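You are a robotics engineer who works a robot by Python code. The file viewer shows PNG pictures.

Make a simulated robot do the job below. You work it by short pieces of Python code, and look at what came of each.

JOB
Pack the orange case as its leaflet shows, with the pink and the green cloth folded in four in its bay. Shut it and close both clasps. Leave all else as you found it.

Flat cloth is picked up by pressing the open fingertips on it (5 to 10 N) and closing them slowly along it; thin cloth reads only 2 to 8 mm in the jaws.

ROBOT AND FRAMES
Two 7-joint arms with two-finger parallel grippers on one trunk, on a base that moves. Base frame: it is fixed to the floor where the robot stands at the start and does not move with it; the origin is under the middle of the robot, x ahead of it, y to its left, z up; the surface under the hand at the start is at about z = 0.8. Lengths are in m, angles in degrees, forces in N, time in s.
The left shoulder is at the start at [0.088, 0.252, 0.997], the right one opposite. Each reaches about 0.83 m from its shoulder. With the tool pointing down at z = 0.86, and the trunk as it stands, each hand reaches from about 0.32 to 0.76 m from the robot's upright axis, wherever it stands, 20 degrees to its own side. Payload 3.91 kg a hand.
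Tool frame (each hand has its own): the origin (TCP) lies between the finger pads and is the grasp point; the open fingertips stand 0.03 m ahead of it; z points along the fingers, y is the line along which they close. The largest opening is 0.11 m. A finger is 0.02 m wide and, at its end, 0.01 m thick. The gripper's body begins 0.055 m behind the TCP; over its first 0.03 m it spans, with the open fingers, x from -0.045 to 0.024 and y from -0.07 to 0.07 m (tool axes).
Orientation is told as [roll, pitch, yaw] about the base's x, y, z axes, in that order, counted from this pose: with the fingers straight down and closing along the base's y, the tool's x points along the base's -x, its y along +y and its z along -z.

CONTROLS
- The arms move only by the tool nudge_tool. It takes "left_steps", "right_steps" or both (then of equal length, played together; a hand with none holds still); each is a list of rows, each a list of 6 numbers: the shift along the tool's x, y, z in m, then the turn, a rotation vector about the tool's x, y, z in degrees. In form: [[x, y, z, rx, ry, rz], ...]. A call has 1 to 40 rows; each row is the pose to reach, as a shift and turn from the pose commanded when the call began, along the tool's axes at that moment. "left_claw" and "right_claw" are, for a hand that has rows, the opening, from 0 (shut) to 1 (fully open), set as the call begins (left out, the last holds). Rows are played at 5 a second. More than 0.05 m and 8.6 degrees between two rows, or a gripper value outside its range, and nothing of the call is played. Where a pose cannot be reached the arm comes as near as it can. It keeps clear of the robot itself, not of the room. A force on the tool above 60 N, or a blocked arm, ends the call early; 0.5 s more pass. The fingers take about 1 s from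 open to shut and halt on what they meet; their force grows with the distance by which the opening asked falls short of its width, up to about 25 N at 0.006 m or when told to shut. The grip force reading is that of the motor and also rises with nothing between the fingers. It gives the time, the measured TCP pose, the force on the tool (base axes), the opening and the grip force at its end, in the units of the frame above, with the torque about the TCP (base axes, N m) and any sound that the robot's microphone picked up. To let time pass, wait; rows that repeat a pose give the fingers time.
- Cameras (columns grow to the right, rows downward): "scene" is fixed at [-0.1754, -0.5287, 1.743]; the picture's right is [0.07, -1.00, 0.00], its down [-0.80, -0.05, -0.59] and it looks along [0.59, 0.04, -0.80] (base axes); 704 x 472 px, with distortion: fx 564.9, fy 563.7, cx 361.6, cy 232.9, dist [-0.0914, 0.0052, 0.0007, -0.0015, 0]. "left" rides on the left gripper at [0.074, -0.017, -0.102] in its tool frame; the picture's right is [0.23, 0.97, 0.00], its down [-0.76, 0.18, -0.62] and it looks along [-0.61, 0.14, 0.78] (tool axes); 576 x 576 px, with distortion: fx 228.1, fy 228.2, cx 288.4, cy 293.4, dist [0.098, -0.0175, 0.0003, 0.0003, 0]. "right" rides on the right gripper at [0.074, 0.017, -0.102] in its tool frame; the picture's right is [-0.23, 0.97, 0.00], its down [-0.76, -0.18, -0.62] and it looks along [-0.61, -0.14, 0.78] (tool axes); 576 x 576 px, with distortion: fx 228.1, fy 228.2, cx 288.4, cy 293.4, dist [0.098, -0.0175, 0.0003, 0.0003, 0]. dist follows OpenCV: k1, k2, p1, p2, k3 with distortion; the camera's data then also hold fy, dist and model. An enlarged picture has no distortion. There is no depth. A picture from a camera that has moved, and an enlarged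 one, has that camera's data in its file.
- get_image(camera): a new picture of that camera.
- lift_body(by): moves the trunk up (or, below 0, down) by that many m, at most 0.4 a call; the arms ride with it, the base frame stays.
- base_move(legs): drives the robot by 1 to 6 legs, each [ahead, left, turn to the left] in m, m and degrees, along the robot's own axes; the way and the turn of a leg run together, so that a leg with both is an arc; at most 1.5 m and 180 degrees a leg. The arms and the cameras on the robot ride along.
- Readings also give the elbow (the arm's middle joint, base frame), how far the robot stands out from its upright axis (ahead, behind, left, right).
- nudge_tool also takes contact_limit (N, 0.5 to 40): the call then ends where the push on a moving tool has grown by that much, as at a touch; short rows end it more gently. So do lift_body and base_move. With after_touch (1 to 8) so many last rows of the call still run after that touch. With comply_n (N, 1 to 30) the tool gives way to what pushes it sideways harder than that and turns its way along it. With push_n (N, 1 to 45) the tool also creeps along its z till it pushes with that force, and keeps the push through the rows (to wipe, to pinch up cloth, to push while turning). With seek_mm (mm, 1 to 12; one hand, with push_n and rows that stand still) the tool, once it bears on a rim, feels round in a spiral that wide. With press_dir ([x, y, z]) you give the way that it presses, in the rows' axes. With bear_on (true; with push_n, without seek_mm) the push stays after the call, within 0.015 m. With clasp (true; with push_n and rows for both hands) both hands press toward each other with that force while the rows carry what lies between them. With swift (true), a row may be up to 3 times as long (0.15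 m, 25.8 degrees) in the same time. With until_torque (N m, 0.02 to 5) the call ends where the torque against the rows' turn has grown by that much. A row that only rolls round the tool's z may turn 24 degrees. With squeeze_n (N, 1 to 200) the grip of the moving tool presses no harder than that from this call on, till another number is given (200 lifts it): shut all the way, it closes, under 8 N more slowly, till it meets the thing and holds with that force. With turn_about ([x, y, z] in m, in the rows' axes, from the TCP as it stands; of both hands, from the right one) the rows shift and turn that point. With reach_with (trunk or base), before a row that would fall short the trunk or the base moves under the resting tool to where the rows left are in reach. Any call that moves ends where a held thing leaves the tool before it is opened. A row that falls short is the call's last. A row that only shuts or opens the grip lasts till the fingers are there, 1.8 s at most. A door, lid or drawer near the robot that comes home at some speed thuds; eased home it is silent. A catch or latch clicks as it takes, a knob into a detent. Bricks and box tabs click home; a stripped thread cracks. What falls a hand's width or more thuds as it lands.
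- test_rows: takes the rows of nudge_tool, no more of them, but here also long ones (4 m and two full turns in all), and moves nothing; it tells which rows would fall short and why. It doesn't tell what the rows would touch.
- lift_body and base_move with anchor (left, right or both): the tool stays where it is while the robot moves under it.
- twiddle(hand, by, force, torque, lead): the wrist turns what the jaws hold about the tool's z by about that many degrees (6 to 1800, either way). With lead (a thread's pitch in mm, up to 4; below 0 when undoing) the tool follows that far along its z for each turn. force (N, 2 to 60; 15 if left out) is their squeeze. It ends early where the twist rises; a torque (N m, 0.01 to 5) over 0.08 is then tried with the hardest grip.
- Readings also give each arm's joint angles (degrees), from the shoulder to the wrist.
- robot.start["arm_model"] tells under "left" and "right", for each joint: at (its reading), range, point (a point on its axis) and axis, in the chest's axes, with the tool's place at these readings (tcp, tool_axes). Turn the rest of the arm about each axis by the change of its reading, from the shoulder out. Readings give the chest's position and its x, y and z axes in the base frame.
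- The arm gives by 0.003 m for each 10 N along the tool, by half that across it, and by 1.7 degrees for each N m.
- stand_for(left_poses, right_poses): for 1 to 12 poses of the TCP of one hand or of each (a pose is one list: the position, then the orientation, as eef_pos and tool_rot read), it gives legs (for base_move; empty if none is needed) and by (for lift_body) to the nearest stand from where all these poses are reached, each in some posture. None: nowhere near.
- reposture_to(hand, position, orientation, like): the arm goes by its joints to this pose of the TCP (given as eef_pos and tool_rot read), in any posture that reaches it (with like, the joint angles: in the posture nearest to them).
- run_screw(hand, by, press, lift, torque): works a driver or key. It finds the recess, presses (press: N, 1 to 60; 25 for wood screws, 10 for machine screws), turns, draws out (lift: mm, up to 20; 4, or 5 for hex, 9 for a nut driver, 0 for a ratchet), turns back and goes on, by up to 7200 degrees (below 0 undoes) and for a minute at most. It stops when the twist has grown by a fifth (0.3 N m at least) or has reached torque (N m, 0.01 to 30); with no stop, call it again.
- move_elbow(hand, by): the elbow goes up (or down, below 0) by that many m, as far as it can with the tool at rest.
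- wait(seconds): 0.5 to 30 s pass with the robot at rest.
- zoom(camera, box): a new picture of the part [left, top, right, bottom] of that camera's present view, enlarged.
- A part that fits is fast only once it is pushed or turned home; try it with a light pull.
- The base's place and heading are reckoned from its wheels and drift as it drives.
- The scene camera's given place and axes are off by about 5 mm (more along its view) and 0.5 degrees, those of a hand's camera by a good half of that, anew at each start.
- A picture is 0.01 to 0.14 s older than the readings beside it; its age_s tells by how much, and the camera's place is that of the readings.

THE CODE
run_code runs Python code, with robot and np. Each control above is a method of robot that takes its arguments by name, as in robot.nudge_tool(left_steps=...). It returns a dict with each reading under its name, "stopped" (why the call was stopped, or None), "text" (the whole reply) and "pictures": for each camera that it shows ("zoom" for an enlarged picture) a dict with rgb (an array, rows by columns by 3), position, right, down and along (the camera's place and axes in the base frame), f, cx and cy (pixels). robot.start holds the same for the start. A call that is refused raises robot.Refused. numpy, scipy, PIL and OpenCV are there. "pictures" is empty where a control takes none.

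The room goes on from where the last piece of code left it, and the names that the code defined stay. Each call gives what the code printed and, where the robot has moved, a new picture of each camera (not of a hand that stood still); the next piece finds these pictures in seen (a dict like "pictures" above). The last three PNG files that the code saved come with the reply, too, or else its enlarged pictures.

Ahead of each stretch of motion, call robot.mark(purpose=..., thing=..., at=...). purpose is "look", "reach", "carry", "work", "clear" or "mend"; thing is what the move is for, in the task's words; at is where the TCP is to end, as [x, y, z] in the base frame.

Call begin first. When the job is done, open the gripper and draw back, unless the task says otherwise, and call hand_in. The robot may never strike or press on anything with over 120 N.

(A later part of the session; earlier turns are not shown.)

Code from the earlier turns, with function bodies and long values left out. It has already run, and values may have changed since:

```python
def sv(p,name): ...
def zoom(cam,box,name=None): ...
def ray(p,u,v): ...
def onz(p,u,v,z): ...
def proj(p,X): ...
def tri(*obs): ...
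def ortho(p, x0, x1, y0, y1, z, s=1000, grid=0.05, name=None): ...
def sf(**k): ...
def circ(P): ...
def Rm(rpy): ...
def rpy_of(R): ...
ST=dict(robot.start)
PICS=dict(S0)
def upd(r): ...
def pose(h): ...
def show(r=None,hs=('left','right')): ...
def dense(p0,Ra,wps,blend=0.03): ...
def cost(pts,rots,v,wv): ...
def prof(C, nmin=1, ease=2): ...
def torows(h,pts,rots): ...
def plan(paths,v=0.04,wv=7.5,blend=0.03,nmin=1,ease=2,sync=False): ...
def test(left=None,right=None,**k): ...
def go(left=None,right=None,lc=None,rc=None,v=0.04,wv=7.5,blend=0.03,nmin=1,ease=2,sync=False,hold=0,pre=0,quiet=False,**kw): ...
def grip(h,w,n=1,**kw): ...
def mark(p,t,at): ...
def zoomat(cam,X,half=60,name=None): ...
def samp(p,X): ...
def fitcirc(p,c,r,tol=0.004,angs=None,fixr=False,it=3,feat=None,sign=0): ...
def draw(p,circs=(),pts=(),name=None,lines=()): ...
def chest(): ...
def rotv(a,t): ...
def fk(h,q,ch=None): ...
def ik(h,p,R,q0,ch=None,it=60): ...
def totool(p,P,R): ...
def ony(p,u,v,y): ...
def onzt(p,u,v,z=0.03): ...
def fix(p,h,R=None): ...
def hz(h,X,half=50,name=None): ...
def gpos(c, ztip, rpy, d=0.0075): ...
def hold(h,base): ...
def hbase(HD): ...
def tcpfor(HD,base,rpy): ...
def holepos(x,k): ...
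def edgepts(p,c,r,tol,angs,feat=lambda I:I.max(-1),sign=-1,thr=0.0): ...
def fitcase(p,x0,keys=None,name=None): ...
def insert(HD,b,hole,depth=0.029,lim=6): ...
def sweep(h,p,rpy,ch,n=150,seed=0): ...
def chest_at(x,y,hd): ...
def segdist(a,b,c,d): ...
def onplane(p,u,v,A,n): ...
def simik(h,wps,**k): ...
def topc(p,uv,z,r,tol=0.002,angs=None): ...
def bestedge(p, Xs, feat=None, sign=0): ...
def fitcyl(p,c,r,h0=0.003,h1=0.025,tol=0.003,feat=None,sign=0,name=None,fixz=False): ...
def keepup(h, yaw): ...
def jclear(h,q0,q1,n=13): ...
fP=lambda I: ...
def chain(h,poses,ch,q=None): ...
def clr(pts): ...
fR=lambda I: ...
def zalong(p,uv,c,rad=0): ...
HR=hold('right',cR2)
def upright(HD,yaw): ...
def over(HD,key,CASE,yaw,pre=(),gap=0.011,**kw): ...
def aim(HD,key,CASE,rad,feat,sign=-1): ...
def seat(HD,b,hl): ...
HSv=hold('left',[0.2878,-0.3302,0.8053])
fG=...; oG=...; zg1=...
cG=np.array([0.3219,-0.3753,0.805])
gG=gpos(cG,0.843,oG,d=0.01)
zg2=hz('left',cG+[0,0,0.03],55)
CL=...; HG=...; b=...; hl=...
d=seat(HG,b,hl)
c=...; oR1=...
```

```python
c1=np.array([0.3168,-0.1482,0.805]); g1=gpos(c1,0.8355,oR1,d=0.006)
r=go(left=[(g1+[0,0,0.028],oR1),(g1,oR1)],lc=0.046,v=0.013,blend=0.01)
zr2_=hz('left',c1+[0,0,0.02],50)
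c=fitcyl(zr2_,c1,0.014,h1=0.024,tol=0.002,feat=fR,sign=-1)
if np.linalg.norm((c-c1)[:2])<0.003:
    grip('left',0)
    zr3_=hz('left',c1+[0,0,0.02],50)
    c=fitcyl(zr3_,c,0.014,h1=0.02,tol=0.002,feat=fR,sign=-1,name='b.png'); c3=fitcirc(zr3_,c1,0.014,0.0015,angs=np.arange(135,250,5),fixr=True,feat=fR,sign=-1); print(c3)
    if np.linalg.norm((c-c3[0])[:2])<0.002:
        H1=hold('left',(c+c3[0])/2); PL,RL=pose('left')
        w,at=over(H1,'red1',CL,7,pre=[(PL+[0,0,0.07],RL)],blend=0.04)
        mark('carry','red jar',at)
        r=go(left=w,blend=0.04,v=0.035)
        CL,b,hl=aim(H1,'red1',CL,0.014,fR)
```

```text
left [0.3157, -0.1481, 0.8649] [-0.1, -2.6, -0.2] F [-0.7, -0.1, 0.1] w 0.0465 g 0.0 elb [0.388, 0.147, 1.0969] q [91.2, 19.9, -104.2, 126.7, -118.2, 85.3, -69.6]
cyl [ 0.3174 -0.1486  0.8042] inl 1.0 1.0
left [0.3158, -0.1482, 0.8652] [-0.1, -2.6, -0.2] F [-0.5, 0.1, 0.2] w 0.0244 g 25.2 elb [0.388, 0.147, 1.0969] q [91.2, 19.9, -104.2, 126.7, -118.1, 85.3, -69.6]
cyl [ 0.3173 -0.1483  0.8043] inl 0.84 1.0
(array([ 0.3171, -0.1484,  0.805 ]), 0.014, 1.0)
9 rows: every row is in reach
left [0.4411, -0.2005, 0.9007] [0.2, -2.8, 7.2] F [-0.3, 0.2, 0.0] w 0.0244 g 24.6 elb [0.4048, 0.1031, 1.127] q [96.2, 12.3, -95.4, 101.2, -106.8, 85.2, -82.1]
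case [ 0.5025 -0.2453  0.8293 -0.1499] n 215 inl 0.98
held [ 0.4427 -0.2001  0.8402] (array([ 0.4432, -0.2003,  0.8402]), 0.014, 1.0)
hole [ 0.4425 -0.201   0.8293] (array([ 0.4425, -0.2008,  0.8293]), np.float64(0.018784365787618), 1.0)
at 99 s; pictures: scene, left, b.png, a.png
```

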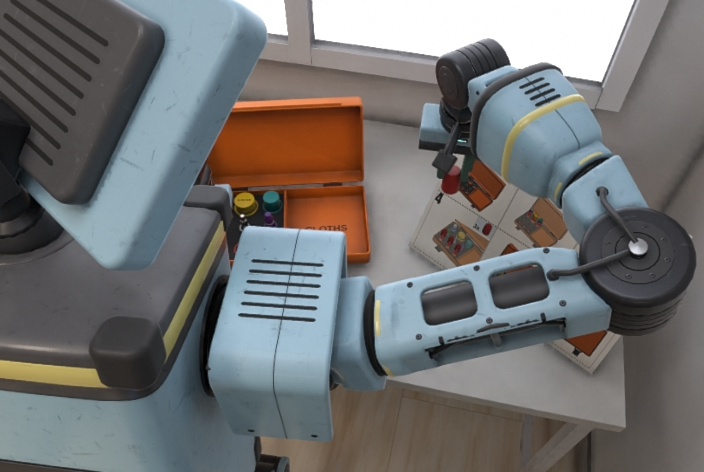

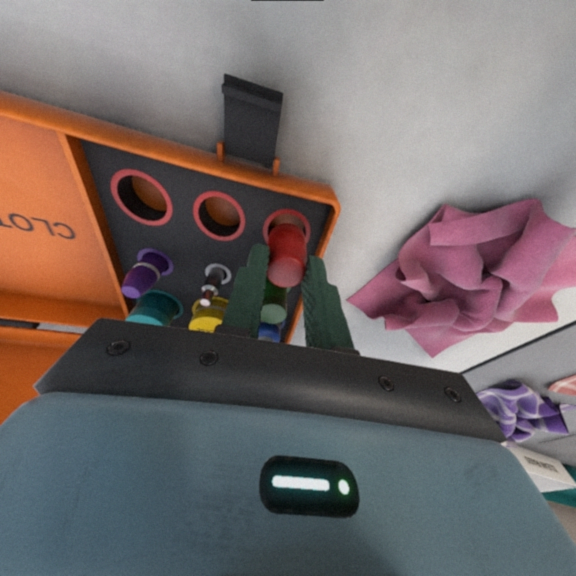

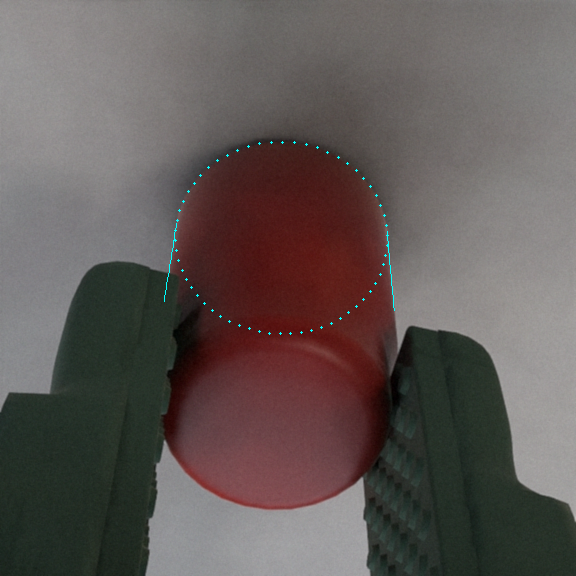

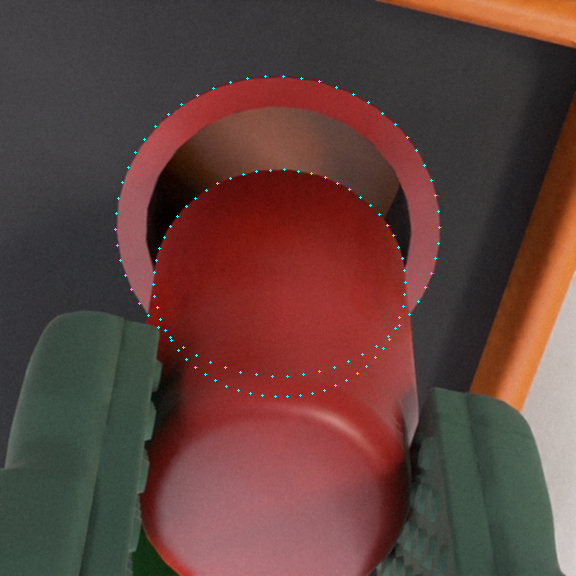

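```python
d=seat(H1,b,hl)
if d>0.015:
    PL,RL=pose('left')
    mark('clear','red jar',[0.39,-0.16,1.04]); grip('left',0.033)
    r=go(left=[(PL+[0,0,0.045],RL),([0.39,-0.16,1.04],[0,0,0])],blend=0.04)
    pl=fix(robot.get_image(camera='left')['pictures']['left'],'left')
zz=zoom('left',[280,0,576,296],'a.png')
```

```text
STOPPED: stopped in row 9 (left hand): the force on the tool changed by as much as was asked; the commanded pose now lies on the row's line, as far along as the tool got
left [0.4397, -0.2011, 0.8705] [0.2, -2.8, 7.2] F [-0.7, 0.3, 0.6] w 0.0244 g 24.9 elb [0.4011, 0.1, 1.1108] q [93.6, 11.8, -97.6, 99.3, -109.6, 82.7, -82.6]
base depth under foam 0.0193
left [0.4398, -0.201, 0.8704] [0.2, -2.8, 7.2] F [-0.5, 0.3, 0.2] w 0.0333 g 0.0 elb [0.4011, 0.1, 1.1108] q [93.6, 11.8, -97.6, 99.3, -109.6, 82.7, -82.6]
left [0.3903, -0.1596, 1.0397] [-0.3, 0.0, 0.1] F [-0.6, -0.2, -0.1] w 0.0333 g 0.0 elb [0.4047, 0.1479, 1.196] q [107.1, 20.1, -83.2, 118.4, -88.8, 95.9, -81.5]
at 103 s; pictures: scene, left, a.png
```

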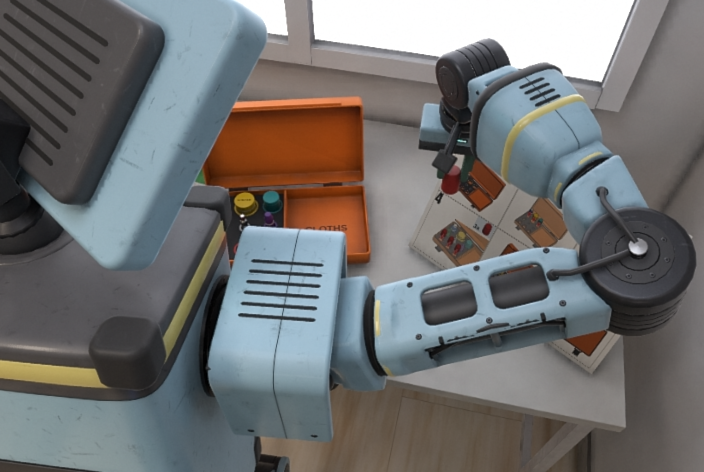

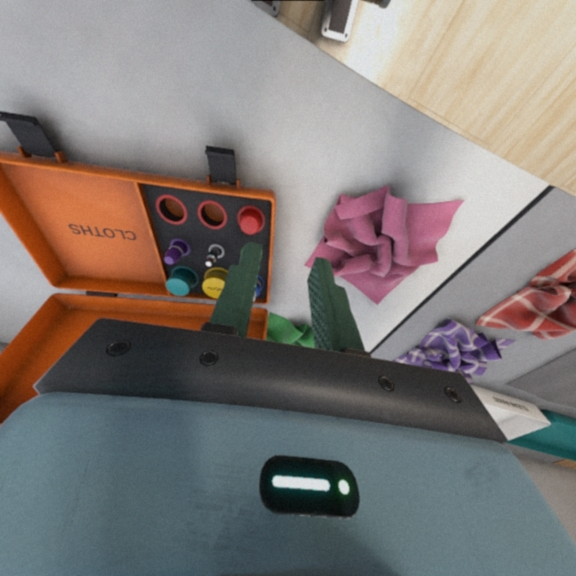

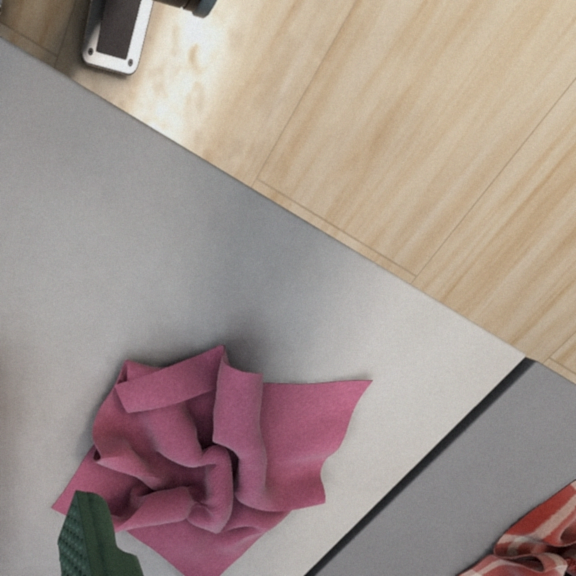

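```python
mark('carry','red jar',[0.43,-0.44,1.12])
r=upd(robot.base_move(legs=[[0.012,0.18,0]])); show(r); print(ST['robot x, y, heading'])
PICS.update(r['pictures'])
pr=fix(PICS['right'],'right')
zz=fix(zoom('right',[370,30,570,230]),'right')
CX=fitcase(zz,[0.497,-0.247,0.8215,0.6],name='a.png')
```

```text
left [0.4023, 0.0195, 1.0397] [-0.2, 0.0, 0.2] F [-0.1, -0.1, 0.4] w 0.0333 g 0.1 elb [0.417, 0.328, 1.1961] q [107.1, 20.1, -83.2, 118.4, -88.8, 95.9, -81.4]
right [0.4328, -0.4454, 1.1197] [0.1, -8.0, -5.3] F [0.4, 0.1, 0.0] w 0.0244 g 24.9 elb [0.1281, -0.5749, 1.3129] q [15.5, 108.6, 11.2, 119.1, 105.0, -80.8, 36.7]
[0.0497, -0.0085, -0.2]
case [ 0.4953 -0.2417  0.8201  0.7055] n 318 inl 0.93
at 106 s; pictures: scene, right, left, a.png
```

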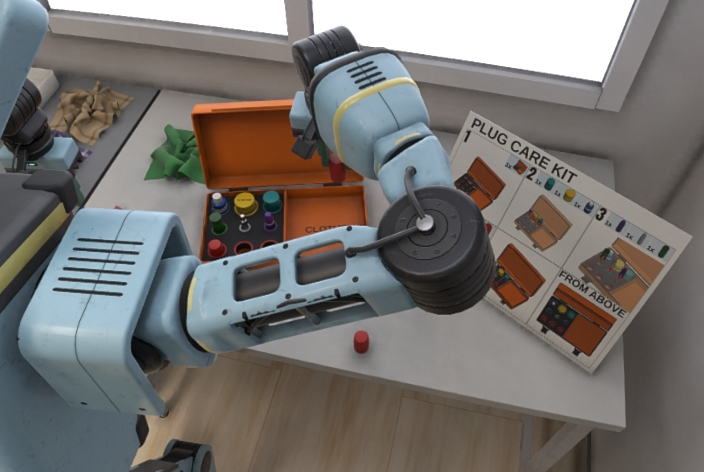

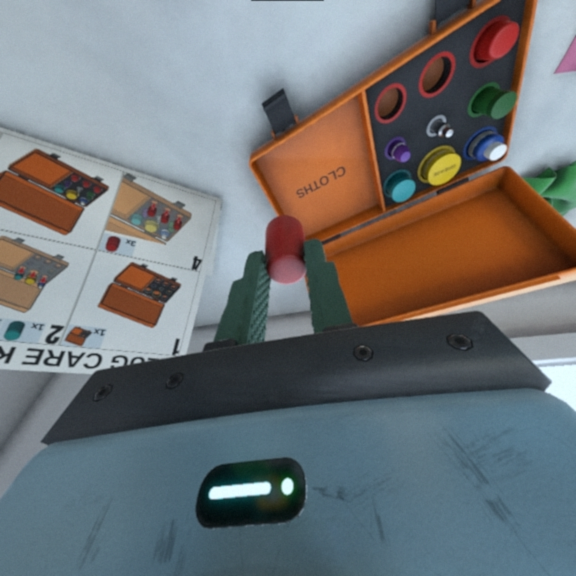

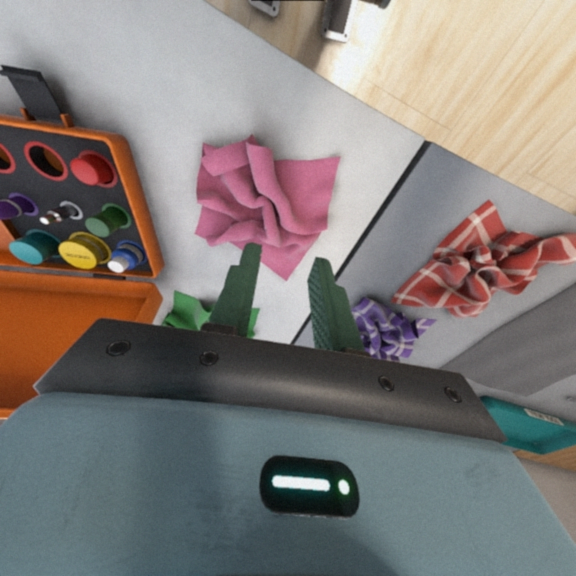

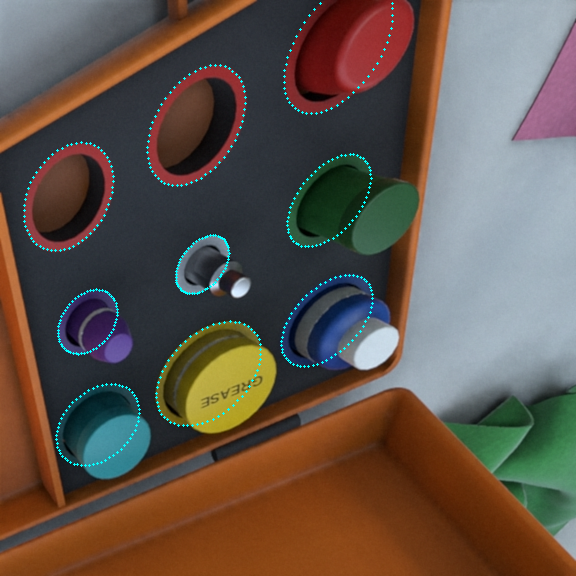

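```python
CX[2]=0.8215
w,at=over(HR,'red2',CX,7,pre=[([0.432,-0.30,0.99],None)],blend=0.06)
mark('carry','red jar',at)
r=go(right=w,blend=0.06)
CX,b,hl=aim(HR,'red2',CX,0.014,fR)
```

```text
11 rows: every row is in reach
right [0.4392, -0.2485, 0.8927] [-0.1, -8.0, 6.8] F [0.2, 0.2, 0.0] w 0.0244 g 25.1 elb [0.34, -0.471, 1.2851] q [-46.2, 138.2, 35.1, 126.8, 71.5, -47.3, 79.1]
case [ 0.4965 -0.2433  0.8217  0.8734] n 193 inl 0.83
held [ 0.4429 -0.2482  0.8328] (array([ 0.4428, -0.2486,  0.8328]), 0.014, 1.0)
hole [ 0.4433 -0.2513  0.8217] (array([ 0.4436, -0.2511,  0.8217]), np.float64(0.018788177774939675), 1.0)
at 108 s; pictures: scene, right, a.png
```

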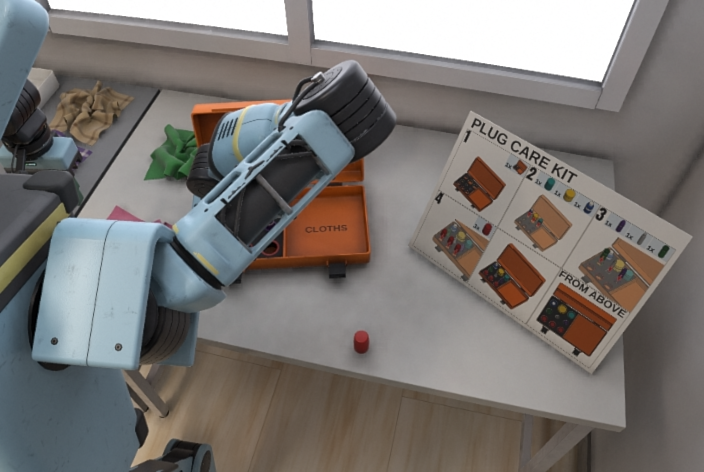

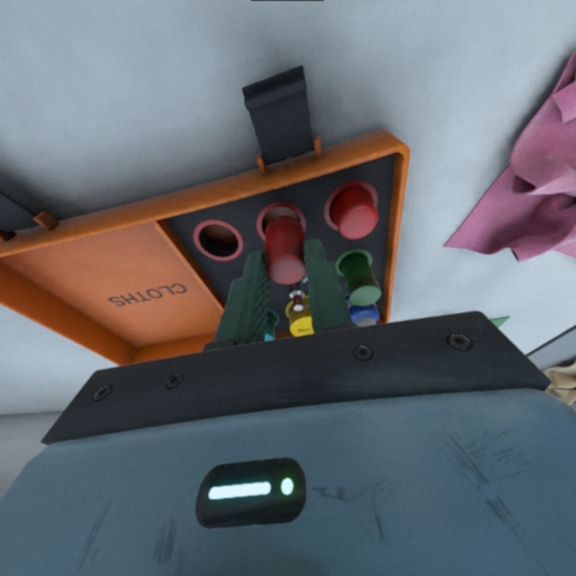

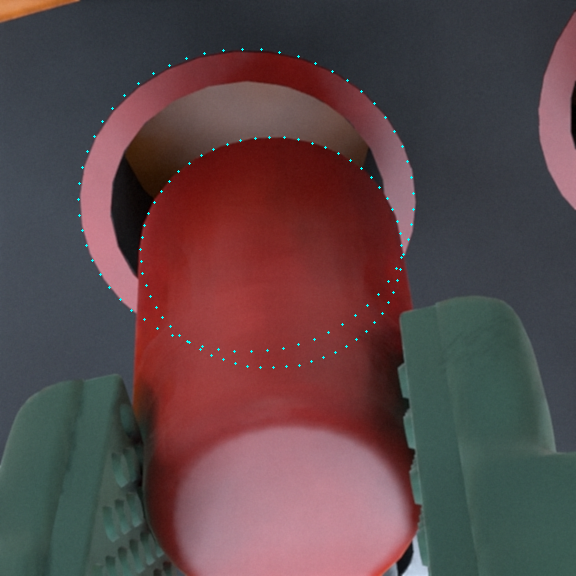

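```python
d=seat(HR,b,np.array([0.4436,-0.2511,0.8217]))
if d>0.015:
    PR,RR=pose('right'); oR3=[0,-2,-5]; g3=gpos([0.261,-0.495],0.829,oR3)
    w=[(PR+[0,0,0.045],RR),([0.38,-0.33,0.93],[0,-5,3]),(g3+[0,0,0.06],oR3),(g3+[0,0,0.04],oR3)]
    rr=test(right=w+[(g3,oR3)],blend=0.04)
    mark('clear','red jar',PR+[0,0,0.045]); grip('right',0.036)
    if 'fall short' not in rr['text']:
        mark('reach','red jar',g3)
        r=go(right=w,blend=0.04)
        zr1=hz('right',[0.261,-0.495,0.82],45)
        c=fitcyl(zr1,[0.261,-0.495,0.7985],0.014,h1=0.024,tol=0.006,feat=fR,sign=-1,name='a.png')
```

```text
STOPPED: stopped in row 9 (right hand): the force on the tool changed by as much as was asked; the commanded pose now lies on the row's line, as far along as the tool got
right [0.4394, -0.2513, 0.863] [-0.1, -7.9, 6.9] F [-0.3, 0.0, 1.0] w 0.0244 g 25.2 elb [0.35, -0.4659, 1.265] q [-50.9, 139.2, 34.5, 124.3, 66.9, -45.4, 81.3]
base depth under foam 0.0186
12 rows: every row is in reach
right [0.4394, -0.2513, 0.863] [-0.1, -7.9, 6.9] F [0.2, 0.1, 0.2] w 0.0356 g 0.0 elb [0.35, -0.467, 1.265] q [-50.9, 139.2, 34.4, 124.3, 66.8, -45.4, 81.4]
right [0.2608, -0.4957, 0.8981] [0.3, -2.1, -4.8] F [0.1, 0.1, 0.1] w 0.0356 g 0.0 elb [0.1129, -0.557, 1.356] q [18.8, 121.9, -53.4, 134.1, 76.3, -28.7, 41.1]
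cyl [ 0.262  -0.494   0.7988] inl 1.0 1.0
at 114 s; pictures: scene, right, a.png
```

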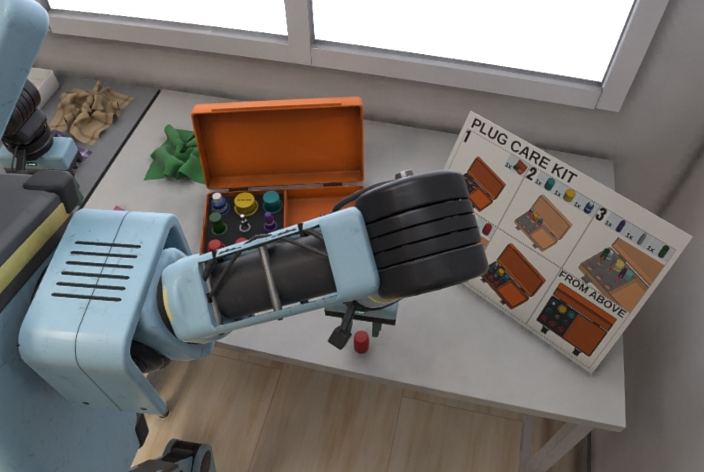

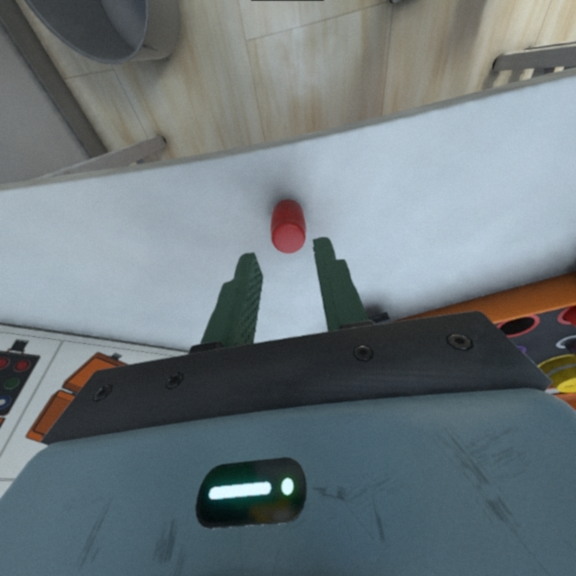

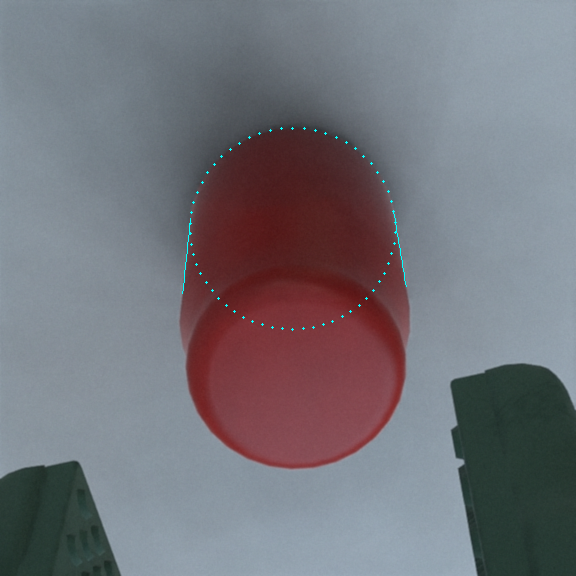

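```python
c1=c.copy(); g3=gpos(c1,0.8292,oR3,d=0.006)
r=go(right=[(g3+[0,0,0.028],oR3),(g3,oR3)],rc=0.046,v=0.013,blend=0.01)
zr2_=hz('right',c1+[0,0,0.02],50)
c=fitcyl(zr2_,c1,0.014,h1=0.024,tol=0.002,feat=fR,sign=-1)
if np.linalg.norm((c-c1)[:2])<0.003:
    grip('right',0)
    zr3_=hz('right',c1+[0,0,0.02],50)
    c=fitcyl(zr3_,c,0.014,h1=0.02,tol=0.002,feat=fR,sign=-1,name='b.png'); c3=fitcirc(zr3_,c1,0.014,0.0015,angs=np.arange(110,225,5),fixr=True,feat=fR,sign=-1); print(c3)
    if np.linalg.norm((c-c3[0])[:2])<0.002:
        H3=hold('right',(c+c3[0])/2); PR,RR=pose('right')
        w,at=over(H3,'red3',CX,7,pre=[(PR+[0,0,0.07],RR)],blend=0.04)
        mark('carry','red jar',at)
        r=go(right=w,blend=0.04)
        CX,b,hl=aim(H3,'red3',CX,0.014,fR)
```

```text
right [0.2606, -0.4935, 0.8589] [-0.2, -2.1, -5.2] F [0.2, 0.1, 0.1] w 0.0465 g 0.1 elb [0.1139, -0.5761, 1.311] q [17.6, 113.6, -53.9, 131.3, 65.5, -32.1, 48.7]
cyl [ 0.2622 -0.4938  0.7992] inl 1.0 1.0
right [0.2605, -0.4936, 0.8589] [-0.2, -2.1, -5.2] F [0.1, 0.0, 0.0] w 0.0244 g 24.9 elb [0.1139, -0.5761, 1.311] q [17.6, 113.6, -54.0, 131.3, 65.5, -32.1, 48.8]
cyl [ 0.2621 -0.4935  0.7995] inl 0.74 1.0
(array([ 0.2623, -0.4936,  0.7988]), 0.014, 1.0)
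12 rows: every row is in reach
right [0.4501, -0.3025, 0.8921] [-0.1, -2.0, 7.3] F [0.3, 0.0, 0.1] w 0.0244 g 25.1 elb [0.32, -0.4878, 1.297] q [-41.4, 134.9, 28.1, 120.3, 86.7, -44.7, 58.5]
case [ 0.4962 -0.2432  0.8212  0.6996] n 224 inl 0.88
held [ 0.4516 -0.302   0.8323] (array([ 0.4518, -0.3024,  0.8323]), 0.014, 1.0)
hole [ 0.4503 -0.3024  0.8212] (array([ 0.4509, -0.3024,  0.8212]), np.float64(0.018776197005840607), 1.0)
at 119 s; pictures: scene, right, b.png, a.png
```

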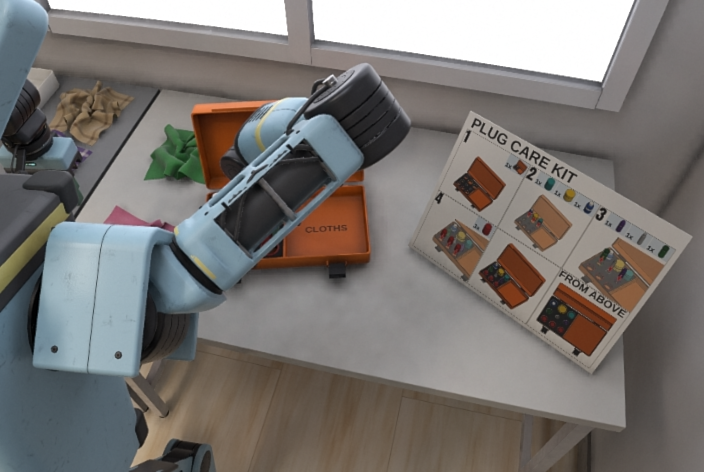

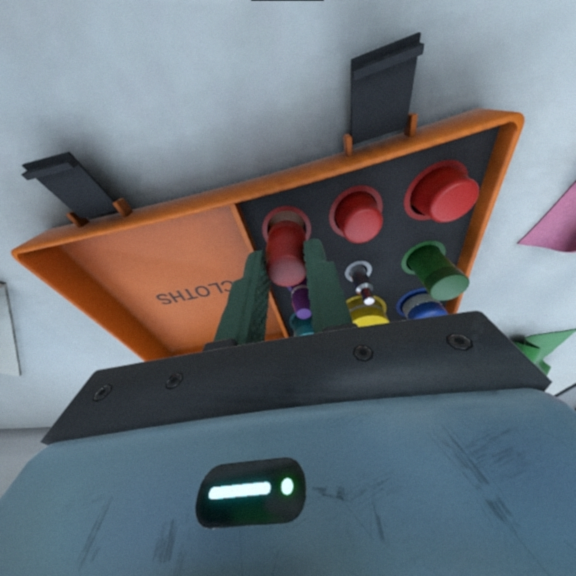

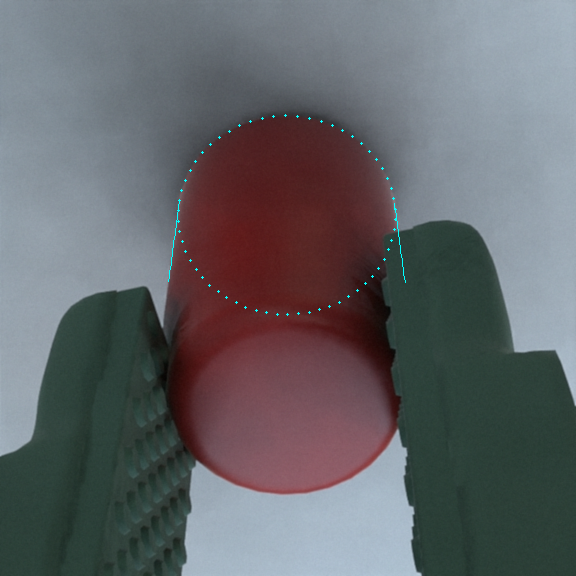

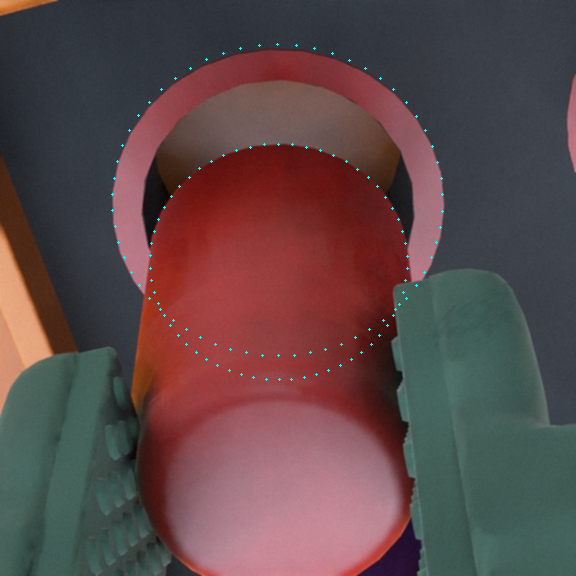

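```python
d=seat(H3,b,np.array([0.4507,-0.3024,0.8215]))
if d>0.015:
    PR,RR=pose('right')
    mark('clear','red jar',PR+[0,0,0.05]); grip('right',0.034)
zk1=fix(zoom('left',[180,115,360,295],'a.png'),'left')
ZL=0.8055
ortho(zk1,0.33,0.60,-0.14,0.13,ZL+0.002,s=3500,grid=0.02,name='b.png');
```

```text
STOPPED: stopped in row 9 (right hand): the force on the tool changed by as much as was asked; the commanded pose now lies on the row's line, as far along as the tool got
right [0.4482, -0.3029, 0.8623] [-0.2, -2.0, 7.3] F [0.3, 0.0, 0.7] w 0.0244 g 24.9 elb [0.3329, -0.481, 1.28] q [-46.2, 136.5, 27.7, 118.3, 82.5, -41.8, 61.5]
base depth under foam 0.019
right [0.4482, -0.3029, 0.8623] [-0.2, -2.0, 7.3] F [0.0, 0.2, 0.3] w 0.0346 g 0.1 elb [0.3329, -0.481, 1.28] q [-46.2, 136.5, 27.7, 118.3, 82.4, -41.8, 61.6]
at 122 s; pictures: scene, right, a.png, b.png
```

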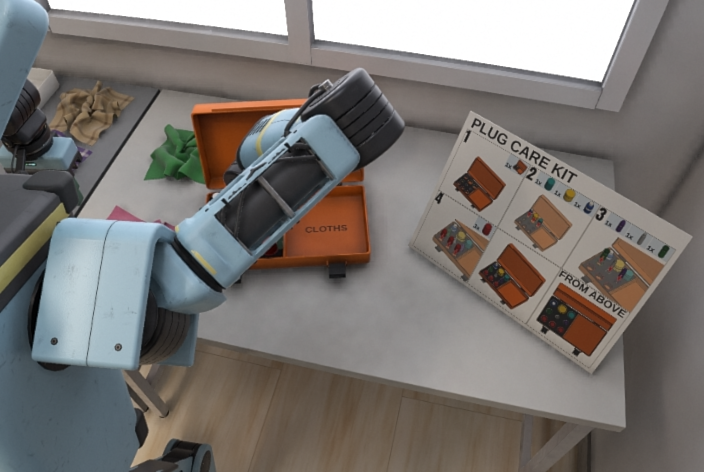

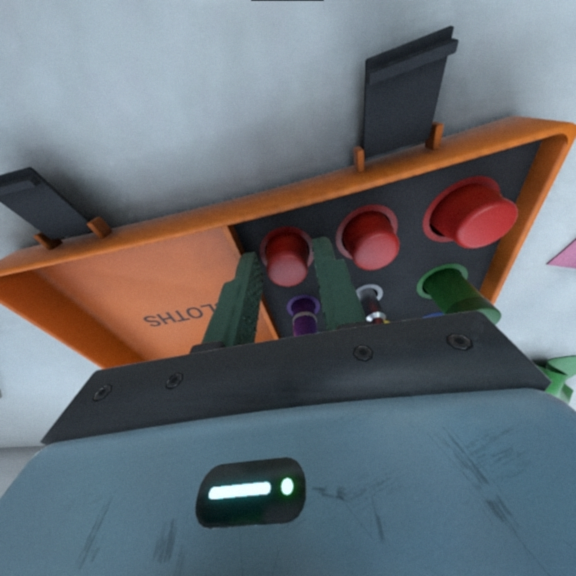

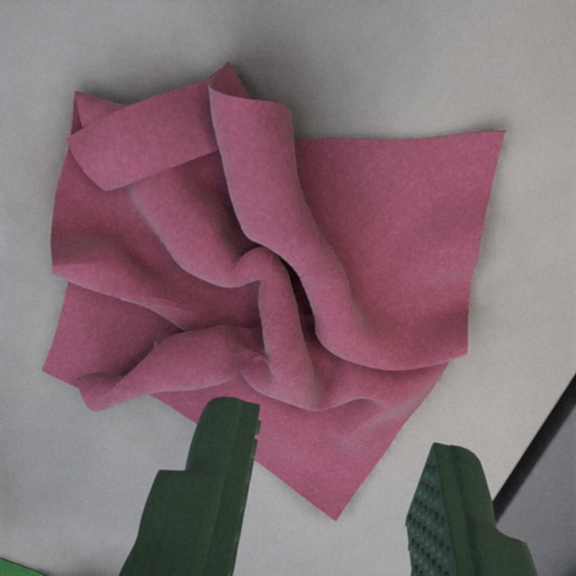

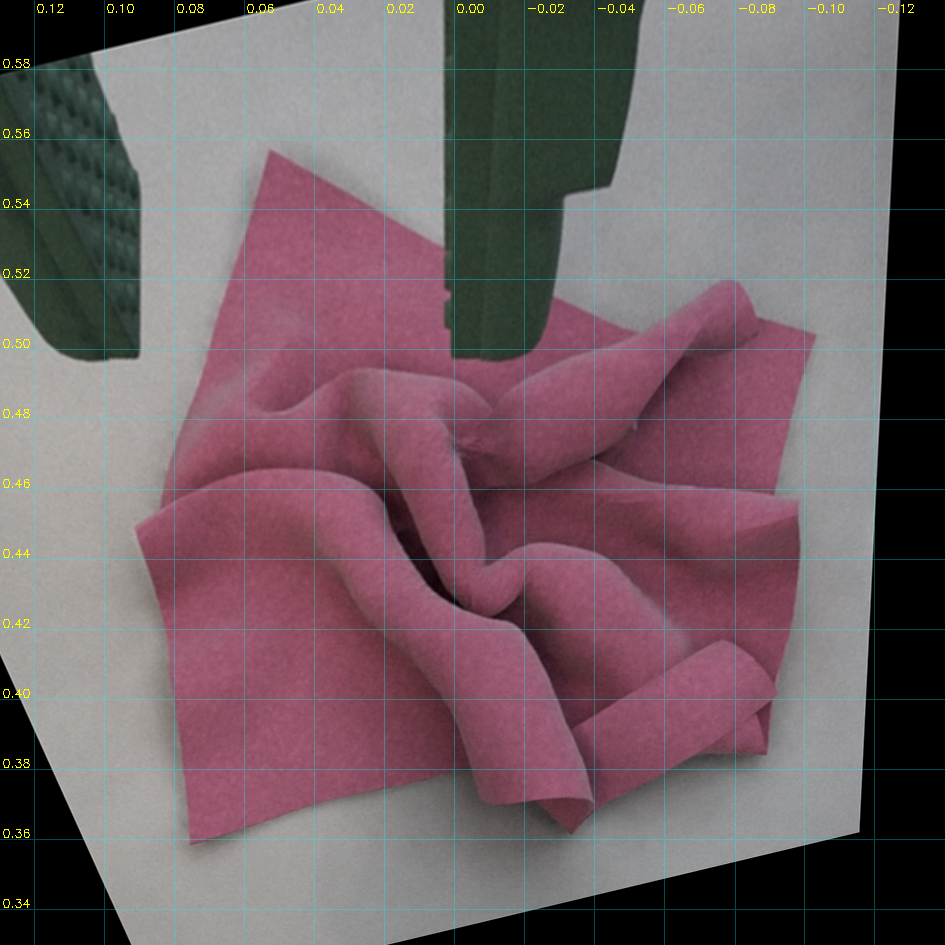

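```python
PR,RR=pose('right')
for mid in ([0.42,-0.40,1.05],[0.40,-0.46,1.08]):
    qa=simik('right',[(PR+[0,0,0.05],RR),(mid,[0,0,20])])[-1][0]
    for tgt,yaw,like in (([0.42,-0.30,1.06],45,[120,45,-90,120,95,-85,40]),([0.42,-0.40,1.06],30,[125,65,-100,120,95,-85,40]),([0.44,-0.2,1.06],60,[115,30,-90,120,95,-85,40])):
        q1,e,pts=ik('right',np.array(tgt),Rm([0,0,yaw]),like)
        print(mid,qa.round(0),tgt,q1.round(0),[float(x) for x in jclear('right',qa,q1)])
```

```text
[0.42, -0.4, 1.05] [ -3. 112.  19. 124. 104. -75.  19.] [0.42, -0.3, 1.06] [120.  67. -92. 129.  98. -93.  17.] [0.355, 1.025, 0.42, 14.0, 0.042]
[0.42, -0.4, 1.05] [ -3. 112.  19. 124. 104. -75.  19.] [0.42, -0.4, 1.06] [ 128.   81. -100.  123.   97.  -95.   13.] [0.347, 1.035, 0.42, 8.0, 0.065]
[0.42, -0.4, 1.05] [ -3. 112.  19. 124. 104. -75.  19.] [0.44, -0.2, 1.06] [118.  48. -90. 124.  98. -92.  16.] [0.341, 1.012, 0.44, 22.0, 0.043]
[0.4, -0.46, 1.08] [ 21.  97.   7. 120. 100. -93.  11.] [0.42, -0.3, 1.06] [120.  67. -92. 129.  98. -93.  17.] [0.356, 1.042, 0.42, 11.0, 0.028]
[0.4, -0.46, 1.08] [ 21.  97.   7. 120. 100. -93.  11.] [0.42, -0.4, 1.06] [ 128.   81. -100.  123.   97.  -95.   13.] [0.352, 1.05, 0.42, 6.0, 0.021]
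[0.4, -0.46, 1.08] [ 21.  97.   7. 120. 100. -93.  11.] [0.44, -0.2, 1.06] [118.  48. -90. 124.  98. -92.  16.] [0.344, 1.031, 0.44, 18.0, 0.041]
at 122 s; pictures: none, as the robot has not moved
```

```python
mark('clear','red jar',[0.42,-0.39,1.05])
r=go(right=[(PR+[0,0,0.05],RR),([0.42,-0.39,1.05],[0,0,20])],blend=0.04)
qa=np.array(ST['right_joint angles'])
for tgt,yaw,like in (([0.43,-0.24,1.06],55,[118,55,-90,125,97,-92,16]),([0.42,-0.30,1.06],45,[120,67,-92,129,98,-93,17]),([0.42,-0.39,1.06],25,[128,81,-100,123,97,-95,13])):
    q1,e,pts=ik('right',np.array(tgt),Rm([0,0,yaw]),like); print(q1.round(0),[float(x) for x in jclear('right',qa,q1)])
    mark('reach','pink cloth',tgt)
    try:
        r=upd(robot.reposture_to(hand='right',position=tgt,orientation=[0,0,yaw],like=[float(x) for x in q1])); show(r); break
    except robot.Refused as ex: print('refused',ex)
```

```text
right [0.4194, -0.3898, 1.0499] [0.3, 0.1, 19.6] F [0.3, 0.2, 0.0] w 0.0346 g 0.1 elb [0.176, -0.5629, 1.318] q [-4.4, 113.3, 20.1, 124.3, 105.2, -73.8, 21.1]
code43:7: RuntimeWarning: invalid value encountered in arccos
  m=min(m,segdist(pts[1],pts[3],*LT),segdist(pts[3],pts[5],*LT)); zm=min(zm,P[2]); xm=max(xm,P[0]); tl=max(tl,np.degrees(np.arccos(-R[2,2])))
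[118.  56. -90. 127.  98. -93.  16.] [0.351, 1.019, 0.43, 19.0, 0.04]
left [0.4023, 0.0216, 1.0397] [-0.3, 0.0, 0.3] F [-0.5, 0.4, 0.0] w 0.0333 g 0.1 elb [0.4191, 0.3281, 1.1942] q [107.8, 20.1, -82.8, 118.6, -88.3, 96.3, -81.1]
right [0.4304, -0.2402, 1.0596] [0.2, 0.1, 55.0] F [0.2, 0.2, 0.3] w 0.0346 g 0.1 elb [0.3019, -0.5201, 1.235] q [119.3, 55.9, -91.6, 126.7, 98.6, -92.0, 15.7]
at 130 s; pictures: scene, right
```

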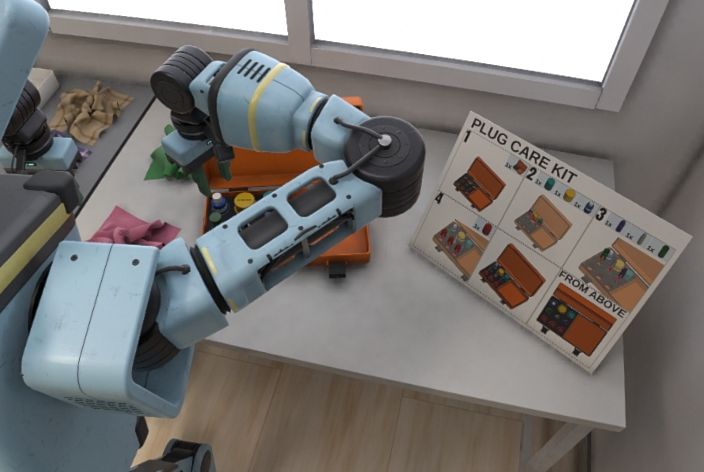

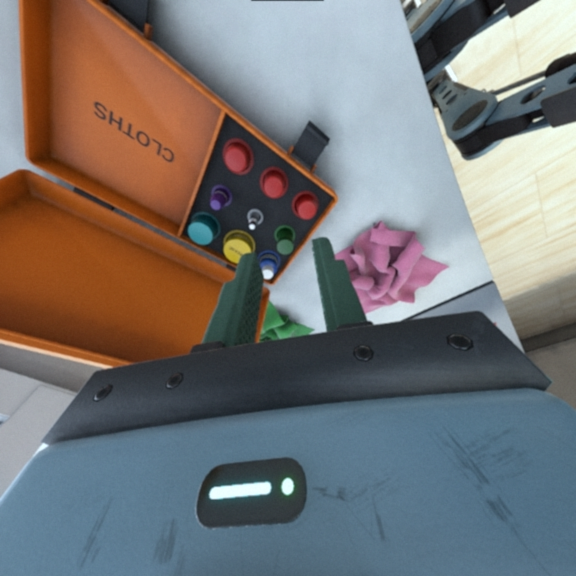

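```python
ZR=0.7988
A=np.array([0.557,0.053]); dA=np.array([-0.92,-0.38]); gA=np.r_[A+0.026*dA,ZL+0.03]
oA=[0,0,-53]
w=[(gA+[-0.01,0,0.08],[0,0,-45]),(gA+[0,0,0.035],oA)]
rr=test(left=w+[(gA,oA)])
print(simik('left',w+[(gA,oA)])[-1][0])
if 'fall short' not in rr['text']:
    mark('reach','pink cloth',gA)
    r=go(left=w,lc=0.029,blend=0.04)
    zA=hz('left',np.r_[A,ZL],70,'a.png')
    ortho(zA,0.48,0.60,-0.01,0.11,ZL+0.001,s=6000,grid=0.01,name='b.png')
```

```text
11 rows: every row is in reach
[  92.6333   17.6279  -96.7302   85.3633 -105.503    77.2067 -162.4088]
left [0.5332, 0.0427, 0.8703] [-0.2, 0.0, -53.1] F [-0.1, 0.3, -0.1] w 0.0294 g 0.1 elb [0.4101, 0.3201, 1.1179] q [95.4, 18.7, -94.8, 88.4, -103.2, 80.4, -161.6]
at 132 s; pictures: scene, left, a.png, b.png
```

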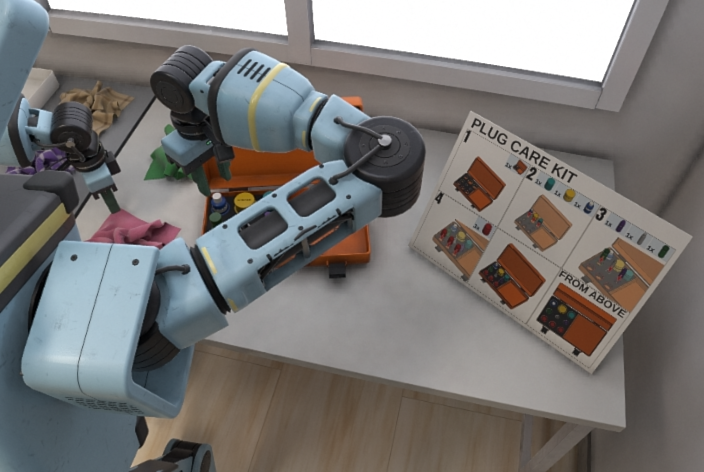

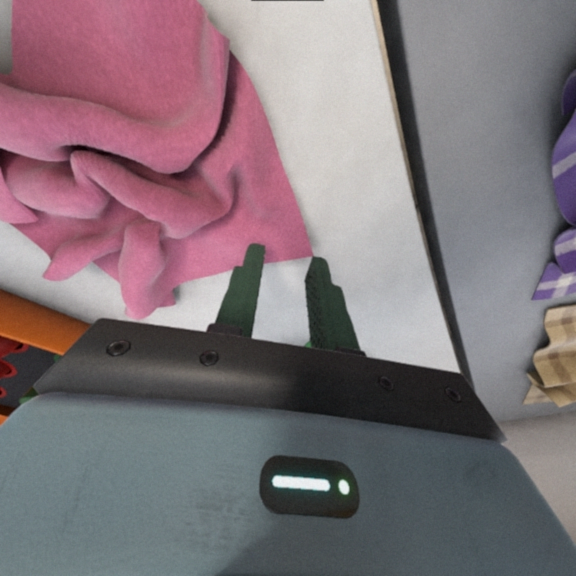

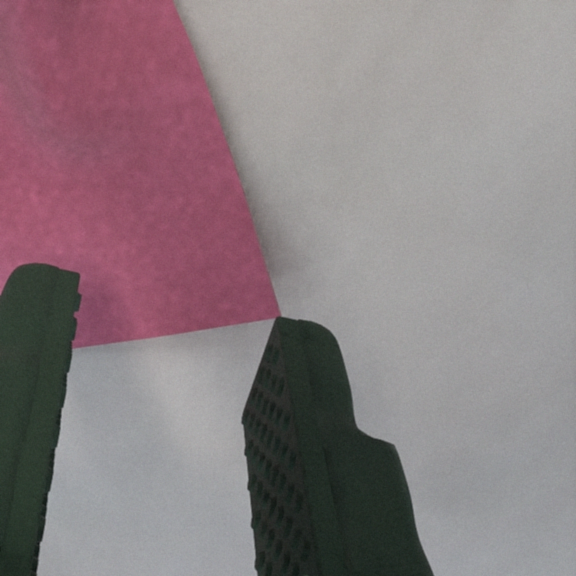

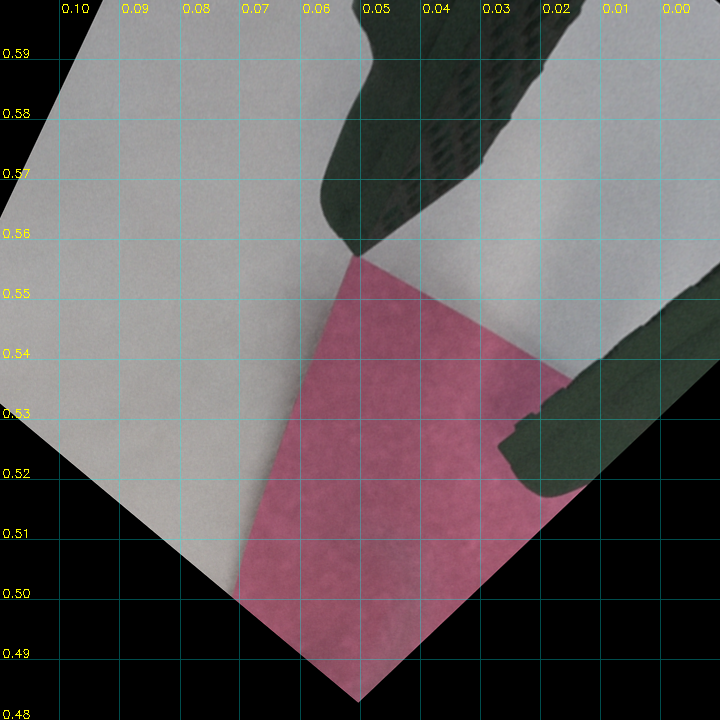

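```python
def touch(h,xy,o,z,lim=4,v=0.006,above=0.012):
    w=[(np.r_[xy,z+0.03+above],o),(np.r_[xy,z+0.03-0.008],o)]
    return go(**{h:w},v=v,blend=0.005,ease=1,contact_limit=lim)
def pinch(h,push=7,n=6,sq=7.5):
    r=upd(robot.nudge_tool(**{h+'_steps':[[0.]*6]*n,h+'_claw':0.0},push_n=push,squeeze_n=sq)); show(r,[h]); return r
r=touch('left',[0.5335,0.0393],oA,ZL)
zA=hz('left',np.r_[A,ZL],60,'a.png')
```

```text
STOPPED: stopped in row 9 (left hand): the force on the tool changed by as much as was asked; the commanded pose now lies on the row's line, as far along as the tool got
left [0.5341, 0.0391, 0.8369] [-0.1, -0.1, -53.0] F [0.0, 0.5, 1.2] w 0.0294 g 0.1 elb [0.4079, 0.3111, 1.1009] q [92.6, 17.1, -96.4, 84.8, -105.4, 77.4, -162.5]
at 134 s; pictures: scene, left, a.png
```

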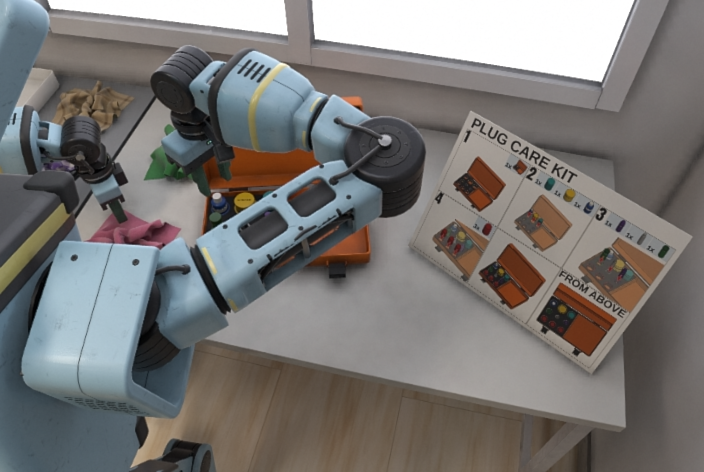

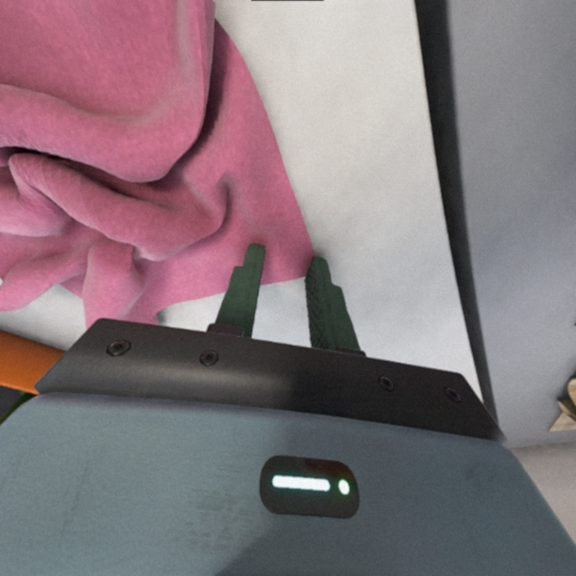

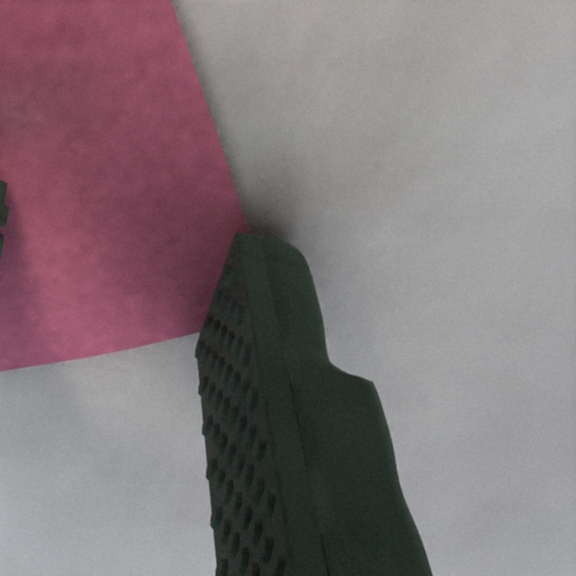

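```python
mark('work','pink cloth',pose('left')[0])
def pinch(h,push=7,sq=7.5):
    r=upd(robot.nudge_tool(**{h+'_steps':[[0.]*6]*2},push_n=push)); show(r,[h])
    r=upd(robot.nudge_tool(**{h+'_steps':[[0.]*6]*4,h+'_claw':0.0},push_n=push,squeeze_n=sq)); show(r,[h]); return r
r=pinch('left'); print(r['text'][-600:])
zA=hz('left',pose('left')[0]-[0,0,0.025],60,'a.png')
```

```text
left [0.5338, 0.0389, 0.8365] [0.3, 0.0, -53.0] F [-0.2, 0.4, 7.4] w 0.0294 g 0.1 elb [0.4081, 0.31, 1.1009] q [92.6, 16.9, -96.5, 84.7, -105.7, 77.5, -162.3]
left [0.5338, 0.0388, 0.8365] [0.3, -0.1, -53.1] F [-1.1, -0.2, 6.9] w 0.0026 g 7.9 elb [0.408, 0.311, 1.101] q [92.6, 17.0, -96.5, 84.9, -105.8, 77.4, -162.3]
t: [0.3, 0.1, 55.0]
right_ft_force: [0.3, 0.1, 0.0]
right_mean force: [0.22, 0.08, 0.12]
right_wrist_torque: [0.0, 0.03, 0.0]
right_gripper_width: 0.0346
right_grip_force: 0.0
right_joint angles: [119.3, 55.9, -91.5, 126.7, 98.6, -91.9, 15.8]
right_elbow: [0.302, -0.52, 1.2351]
left joints allow a turn about the tool's z of: [10.0, -360.0]
trunk travel left (down, up): [-0.457, 0.058]
robot x, y, heading: [0.0498, -0.008, -0.2]
stands out: [0.54, 0.28, 0.39, 0.58]
chest position: [0.0755, -0.0092, 1.2064]
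chest axes: [[0.9424, -0.0025, -0.3345], [0.0026, 1.0, 0.0001], [0.3345, -0.001, 0.9424]]
at 138 s; pictures: scene, left, a.png
```

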